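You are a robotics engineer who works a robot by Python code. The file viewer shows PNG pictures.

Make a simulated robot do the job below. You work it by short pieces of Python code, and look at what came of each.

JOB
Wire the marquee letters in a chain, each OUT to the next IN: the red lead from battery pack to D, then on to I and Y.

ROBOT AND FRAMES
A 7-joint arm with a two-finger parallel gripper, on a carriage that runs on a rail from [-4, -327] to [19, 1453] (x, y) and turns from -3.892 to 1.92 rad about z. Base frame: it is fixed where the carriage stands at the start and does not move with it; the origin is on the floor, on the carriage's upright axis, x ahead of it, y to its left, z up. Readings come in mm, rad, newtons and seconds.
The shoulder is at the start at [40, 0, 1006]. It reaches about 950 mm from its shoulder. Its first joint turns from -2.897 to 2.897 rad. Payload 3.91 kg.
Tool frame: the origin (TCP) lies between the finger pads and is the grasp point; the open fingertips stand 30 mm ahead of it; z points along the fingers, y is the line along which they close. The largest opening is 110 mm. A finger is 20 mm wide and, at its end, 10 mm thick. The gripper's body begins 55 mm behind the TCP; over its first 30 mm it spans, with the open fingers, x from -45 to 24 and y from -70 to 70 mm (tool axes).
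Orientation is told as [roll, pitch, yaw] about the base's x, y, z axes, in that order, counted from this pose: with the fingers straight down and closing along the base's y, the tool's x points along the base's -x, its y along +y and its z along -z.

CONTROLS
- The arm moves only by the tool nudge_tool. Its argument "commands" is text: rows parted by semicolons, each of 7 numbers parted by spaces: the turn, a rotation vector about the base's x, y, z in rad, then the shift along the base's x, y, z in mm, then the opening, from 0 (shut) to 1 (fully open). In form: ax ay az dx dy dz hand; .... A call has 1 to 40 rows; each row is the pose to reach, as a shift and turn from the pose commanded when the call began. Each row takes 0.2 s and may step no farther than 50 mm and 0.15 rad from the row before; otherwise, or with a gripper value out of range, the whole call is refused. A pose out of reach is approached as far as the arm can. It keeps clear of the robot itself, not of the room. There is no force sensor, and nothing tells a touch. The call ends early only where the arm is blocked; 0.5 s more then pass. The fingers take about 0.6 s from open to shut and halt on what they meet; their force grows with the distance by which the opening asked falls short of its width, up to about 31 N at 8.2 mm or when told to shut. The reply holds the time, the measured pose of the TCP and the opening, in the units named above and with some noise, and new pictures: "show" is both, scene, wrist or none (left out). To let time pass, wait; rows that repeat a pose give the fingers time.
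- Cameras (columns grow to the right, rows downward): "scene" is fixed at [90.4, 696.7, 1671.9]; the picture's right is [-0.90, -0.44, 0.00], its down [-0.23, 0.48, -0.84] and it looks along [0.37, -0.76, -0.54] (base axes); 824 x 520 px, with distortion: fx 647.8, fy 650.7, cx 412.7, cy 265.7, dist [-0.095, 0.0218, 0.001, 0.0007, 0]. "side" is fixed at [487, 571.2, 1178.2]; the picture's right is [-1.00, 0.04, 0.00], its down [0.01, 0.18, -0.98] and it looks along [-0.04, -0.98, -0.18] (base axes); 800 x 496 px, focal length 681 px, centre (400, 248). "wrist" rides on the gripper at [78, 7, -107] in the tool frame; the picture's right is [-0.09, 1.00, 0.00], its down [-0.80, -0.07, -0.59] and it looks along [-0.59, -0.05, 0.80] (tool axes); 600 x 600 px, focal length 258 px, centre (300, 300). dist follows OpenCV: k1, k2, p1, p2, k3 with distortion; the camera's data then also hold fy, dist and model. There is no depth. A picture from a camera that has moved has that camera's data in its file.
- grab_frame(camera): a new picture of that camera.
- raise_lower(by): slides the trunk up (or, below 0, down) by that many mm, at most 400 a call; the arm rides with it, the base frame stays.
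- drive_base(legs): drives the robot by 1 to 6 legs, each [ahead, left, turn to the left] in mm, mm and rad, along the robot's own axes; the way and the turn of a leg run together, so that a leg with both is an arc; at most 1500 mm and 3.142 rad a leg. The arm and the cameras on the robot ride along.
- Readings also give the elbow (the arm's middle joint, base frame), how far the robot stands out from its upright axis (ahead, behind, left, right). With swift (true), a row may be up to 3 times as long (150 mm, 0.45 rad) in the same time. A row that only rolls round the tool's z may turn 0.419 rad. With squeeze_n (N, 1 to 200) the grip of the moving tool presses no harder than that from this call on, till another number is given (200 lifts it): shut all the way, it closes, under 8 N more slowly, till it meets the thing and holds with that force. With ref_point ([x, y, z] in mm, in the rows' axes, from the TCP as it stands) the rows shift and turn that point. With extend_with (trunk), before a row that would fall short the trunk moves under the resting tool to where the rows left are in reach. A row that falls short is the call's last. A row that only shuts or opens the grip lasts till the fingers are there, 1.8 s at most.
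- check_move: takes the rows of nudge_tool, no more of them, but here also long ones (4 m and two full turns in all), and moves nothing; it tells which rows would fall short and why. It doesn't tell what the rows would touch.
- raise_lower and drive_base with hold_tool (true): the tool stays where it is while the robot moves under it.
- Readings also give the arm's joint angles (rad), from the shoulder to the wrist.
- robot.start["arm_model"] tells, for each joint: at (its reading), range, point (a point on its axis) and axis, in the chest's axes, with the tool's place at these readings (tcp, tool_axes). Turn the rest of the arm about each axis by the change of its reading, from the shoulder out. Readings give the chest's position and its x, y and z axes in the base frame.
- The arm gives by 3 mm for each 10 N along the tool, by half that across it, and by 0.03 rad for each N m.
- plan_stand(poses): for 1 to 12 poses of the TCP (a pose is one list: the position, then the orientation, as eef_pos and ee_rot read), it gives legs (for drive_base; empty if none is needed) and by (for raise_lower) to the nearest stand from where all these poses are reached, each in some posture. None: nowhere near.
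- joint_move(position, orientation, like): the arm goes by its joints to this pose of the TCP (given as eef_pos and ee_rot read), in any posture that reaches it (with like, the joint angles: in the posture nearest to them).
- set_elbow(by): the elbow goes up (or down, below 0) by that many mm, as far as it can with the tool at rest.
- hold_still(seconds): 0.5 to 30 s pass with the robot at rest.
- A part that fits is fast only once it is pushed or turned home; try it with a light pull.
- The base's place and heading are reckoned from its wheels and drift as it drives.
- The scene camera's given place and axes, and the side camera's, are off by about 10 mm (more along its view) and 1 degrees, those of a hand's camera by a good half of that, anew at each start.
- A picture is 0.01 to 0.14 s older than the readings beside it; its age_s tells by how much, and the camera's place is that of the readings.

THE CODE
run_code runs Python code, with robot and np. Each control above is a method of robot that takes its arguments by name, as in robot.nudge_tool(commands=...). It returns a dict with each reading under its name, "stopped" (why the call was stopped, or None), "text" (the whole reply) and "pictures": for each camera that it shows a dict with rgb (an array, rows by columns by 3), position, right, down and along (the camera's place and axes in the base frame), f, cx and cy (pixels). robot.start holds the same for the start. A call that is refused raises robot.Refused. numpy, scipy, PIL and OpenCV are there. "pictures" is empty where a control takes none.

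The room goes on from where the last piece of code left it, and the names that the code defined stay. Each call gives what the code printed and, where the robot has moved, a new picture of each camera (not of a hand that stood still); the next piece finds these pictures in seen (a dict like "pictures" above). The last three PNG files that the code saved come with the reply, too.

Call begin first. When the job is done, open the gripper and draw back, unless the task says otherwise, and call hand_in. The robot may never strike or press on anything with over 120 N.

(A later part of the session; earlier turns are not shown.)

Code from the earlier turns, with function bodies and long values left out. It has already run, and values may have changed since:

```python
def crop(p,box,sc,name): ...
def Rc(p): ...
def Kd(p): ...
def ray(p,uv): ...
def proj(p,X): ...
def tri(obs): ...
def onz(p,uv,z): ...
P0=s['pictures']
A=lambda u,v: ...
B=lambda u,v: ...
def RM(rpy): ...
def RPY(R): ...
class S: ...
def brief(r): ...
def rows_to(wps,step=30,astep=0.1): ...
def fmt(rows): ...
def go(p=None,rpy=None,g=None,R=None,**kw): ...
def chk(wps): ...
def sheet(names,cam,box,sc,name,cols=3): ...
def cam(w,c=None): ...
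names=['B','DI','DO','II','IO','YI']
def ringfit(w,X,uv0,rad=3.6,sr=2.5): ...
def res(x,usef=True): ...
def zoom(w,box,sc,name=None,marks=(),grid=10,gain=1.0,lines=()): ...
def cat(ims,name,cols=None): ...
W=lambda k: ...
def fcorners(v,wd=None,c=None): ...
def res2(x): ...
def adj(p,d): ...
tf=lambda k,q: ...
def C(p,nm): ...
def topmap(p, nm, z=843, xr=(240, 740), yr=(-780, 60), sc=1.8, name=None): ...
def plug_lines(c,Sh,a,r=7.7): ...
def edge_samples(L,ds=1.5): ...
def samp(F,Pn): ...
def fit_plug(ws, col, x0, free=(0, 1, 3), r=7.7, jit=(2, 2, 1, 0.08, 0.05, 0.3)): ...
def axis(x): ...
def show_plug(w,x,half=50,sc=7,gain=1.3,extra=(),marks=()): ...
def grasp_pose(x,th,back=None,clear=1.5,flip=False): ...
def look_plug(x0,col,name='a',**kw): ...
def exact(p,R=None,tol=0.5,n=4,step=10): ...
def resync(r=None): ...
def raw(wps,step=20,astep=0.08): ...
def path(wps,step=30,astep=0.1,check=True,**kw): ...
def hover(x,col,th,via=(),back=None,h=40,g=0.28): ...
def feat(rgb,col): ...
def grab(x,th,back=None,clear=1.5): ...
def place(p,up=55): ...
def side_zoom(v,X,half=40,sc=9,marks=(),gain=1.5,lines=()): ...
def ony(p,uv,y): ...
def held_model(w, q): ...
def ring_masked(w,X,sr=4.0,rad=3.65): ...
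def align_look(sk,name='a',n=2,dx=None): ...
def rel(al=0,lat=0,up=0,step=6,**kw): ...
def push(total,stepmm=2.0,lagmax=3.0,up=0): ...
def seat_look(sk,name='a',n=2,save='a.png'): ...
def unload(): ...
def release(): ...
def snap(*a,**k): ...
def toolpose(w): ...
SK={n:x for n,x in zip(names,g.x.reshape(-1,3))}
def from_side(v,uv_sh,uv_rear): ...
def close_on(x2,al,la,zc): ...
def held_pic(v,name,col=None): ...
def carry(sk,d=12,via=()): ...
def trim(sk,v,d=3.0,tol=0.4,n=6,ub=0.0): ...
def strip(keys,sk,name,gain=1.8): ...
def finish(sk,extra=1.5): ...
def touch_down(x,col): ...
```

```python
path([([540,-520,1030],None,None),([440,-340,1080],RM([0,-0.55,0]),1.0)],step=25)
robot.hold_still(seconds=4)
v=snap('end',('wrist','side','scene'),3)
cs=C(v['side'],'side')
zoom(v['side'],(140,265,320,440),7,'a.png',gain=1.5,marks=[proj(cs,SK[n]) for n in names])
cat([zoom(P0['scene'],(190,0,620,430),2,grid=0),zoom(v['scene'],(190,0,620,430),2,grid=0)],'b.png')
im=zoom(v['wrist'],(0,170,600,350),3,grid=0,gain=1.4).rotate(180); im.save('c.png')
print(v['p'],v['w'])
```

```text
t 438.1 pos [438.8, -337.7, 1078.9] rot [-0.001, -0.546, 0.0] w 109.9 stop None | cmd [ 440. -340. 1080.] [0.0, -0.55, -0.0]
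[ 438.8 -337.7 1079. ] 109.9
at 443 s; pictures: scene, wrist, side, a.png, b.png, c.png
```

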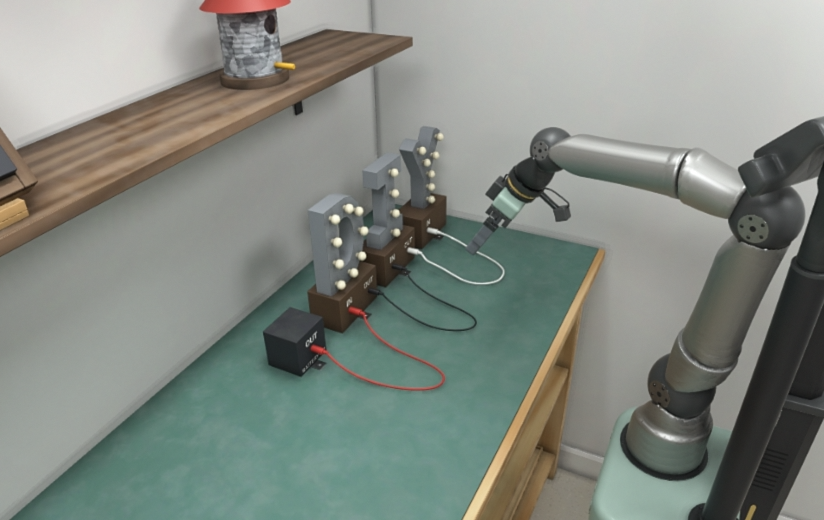

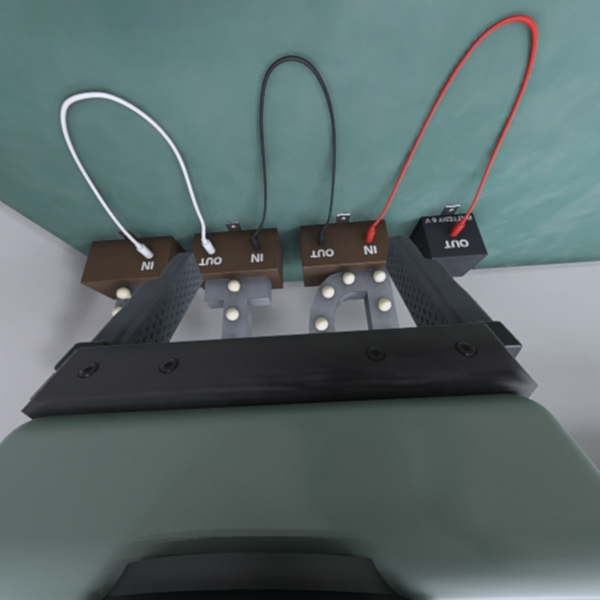

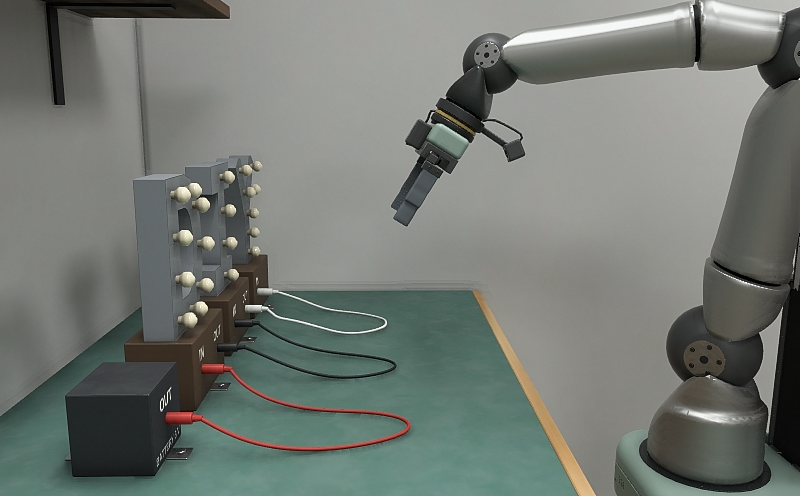

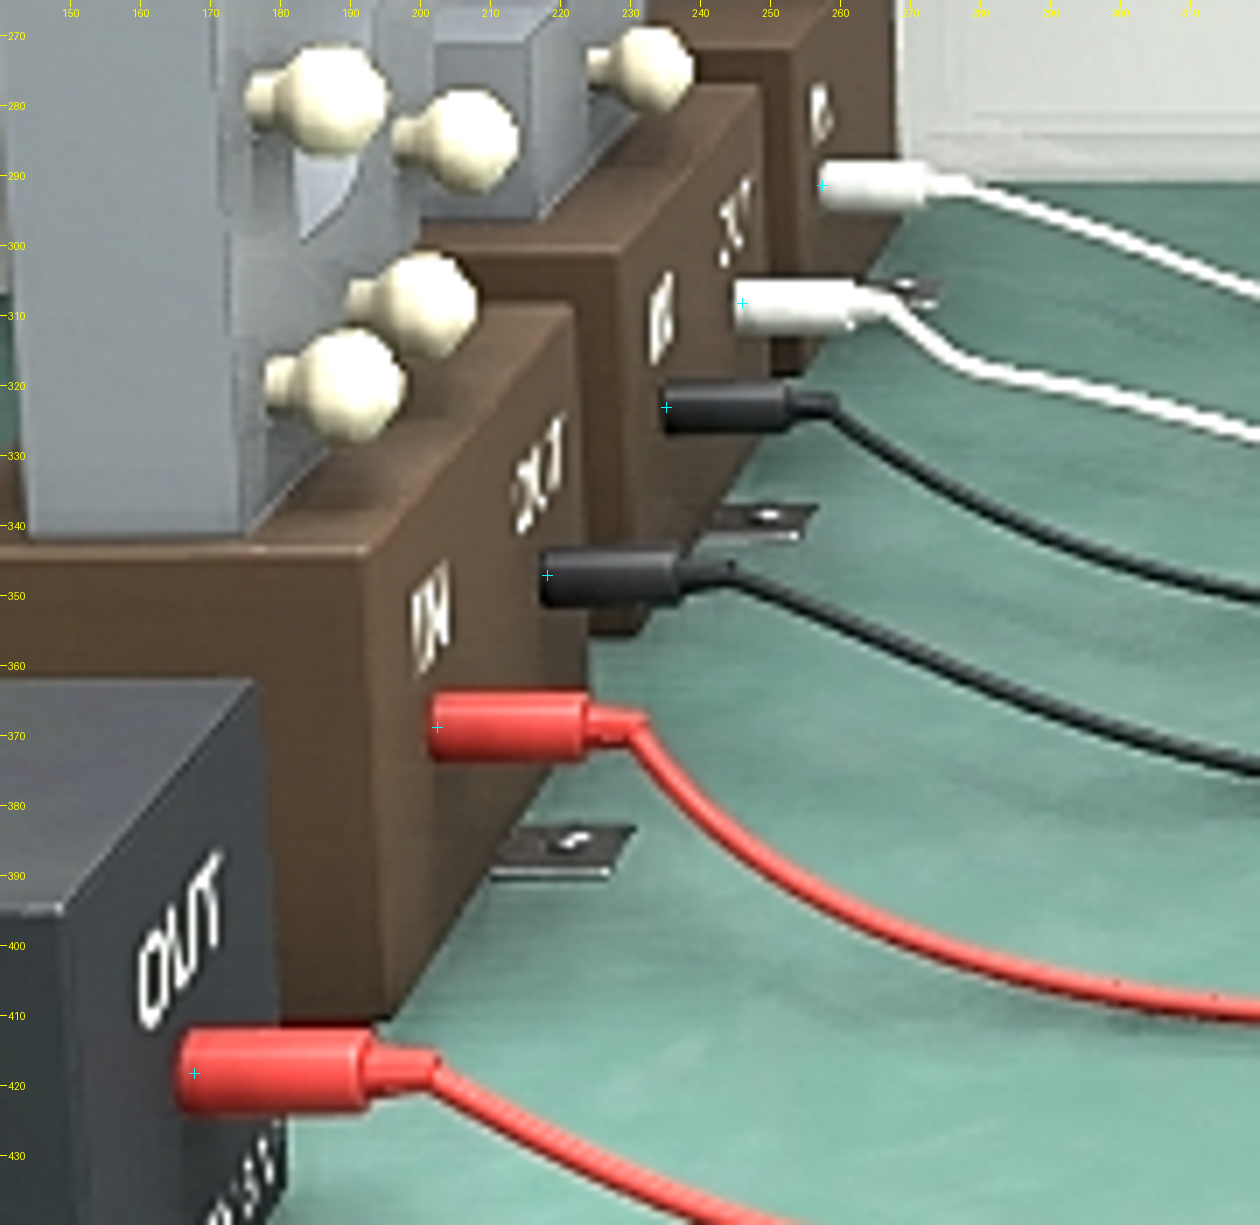

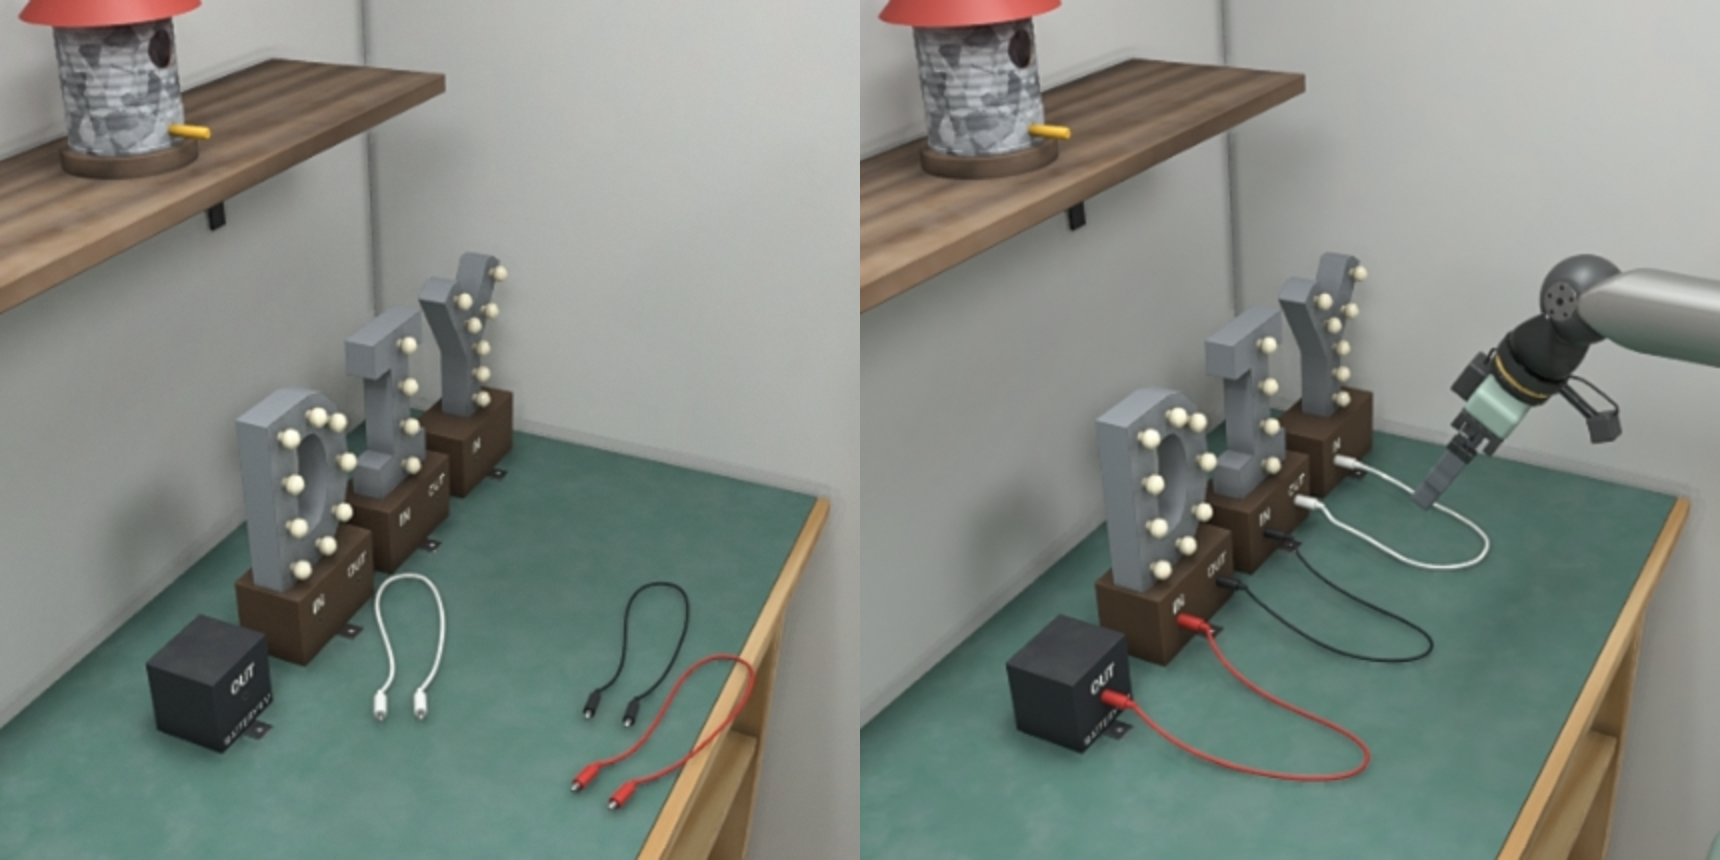

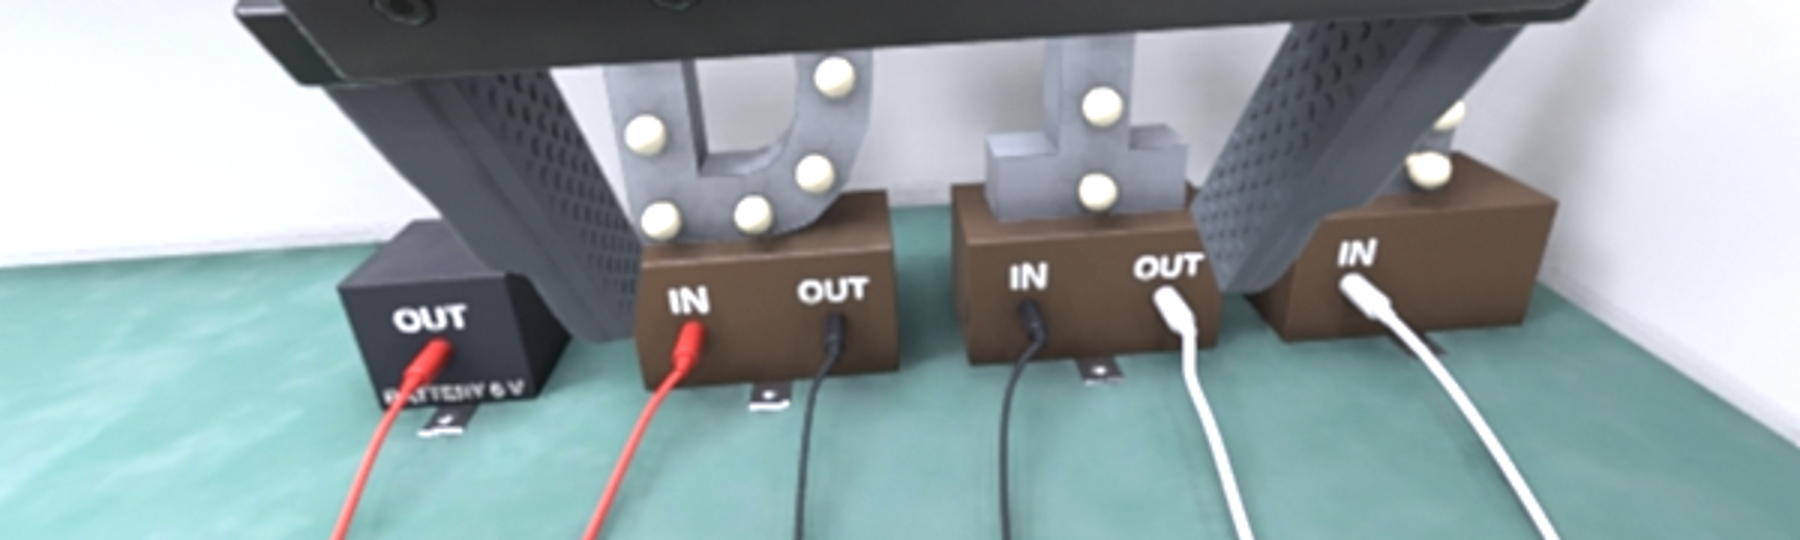

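Request:
hand_in()

```text
Handed in.
```

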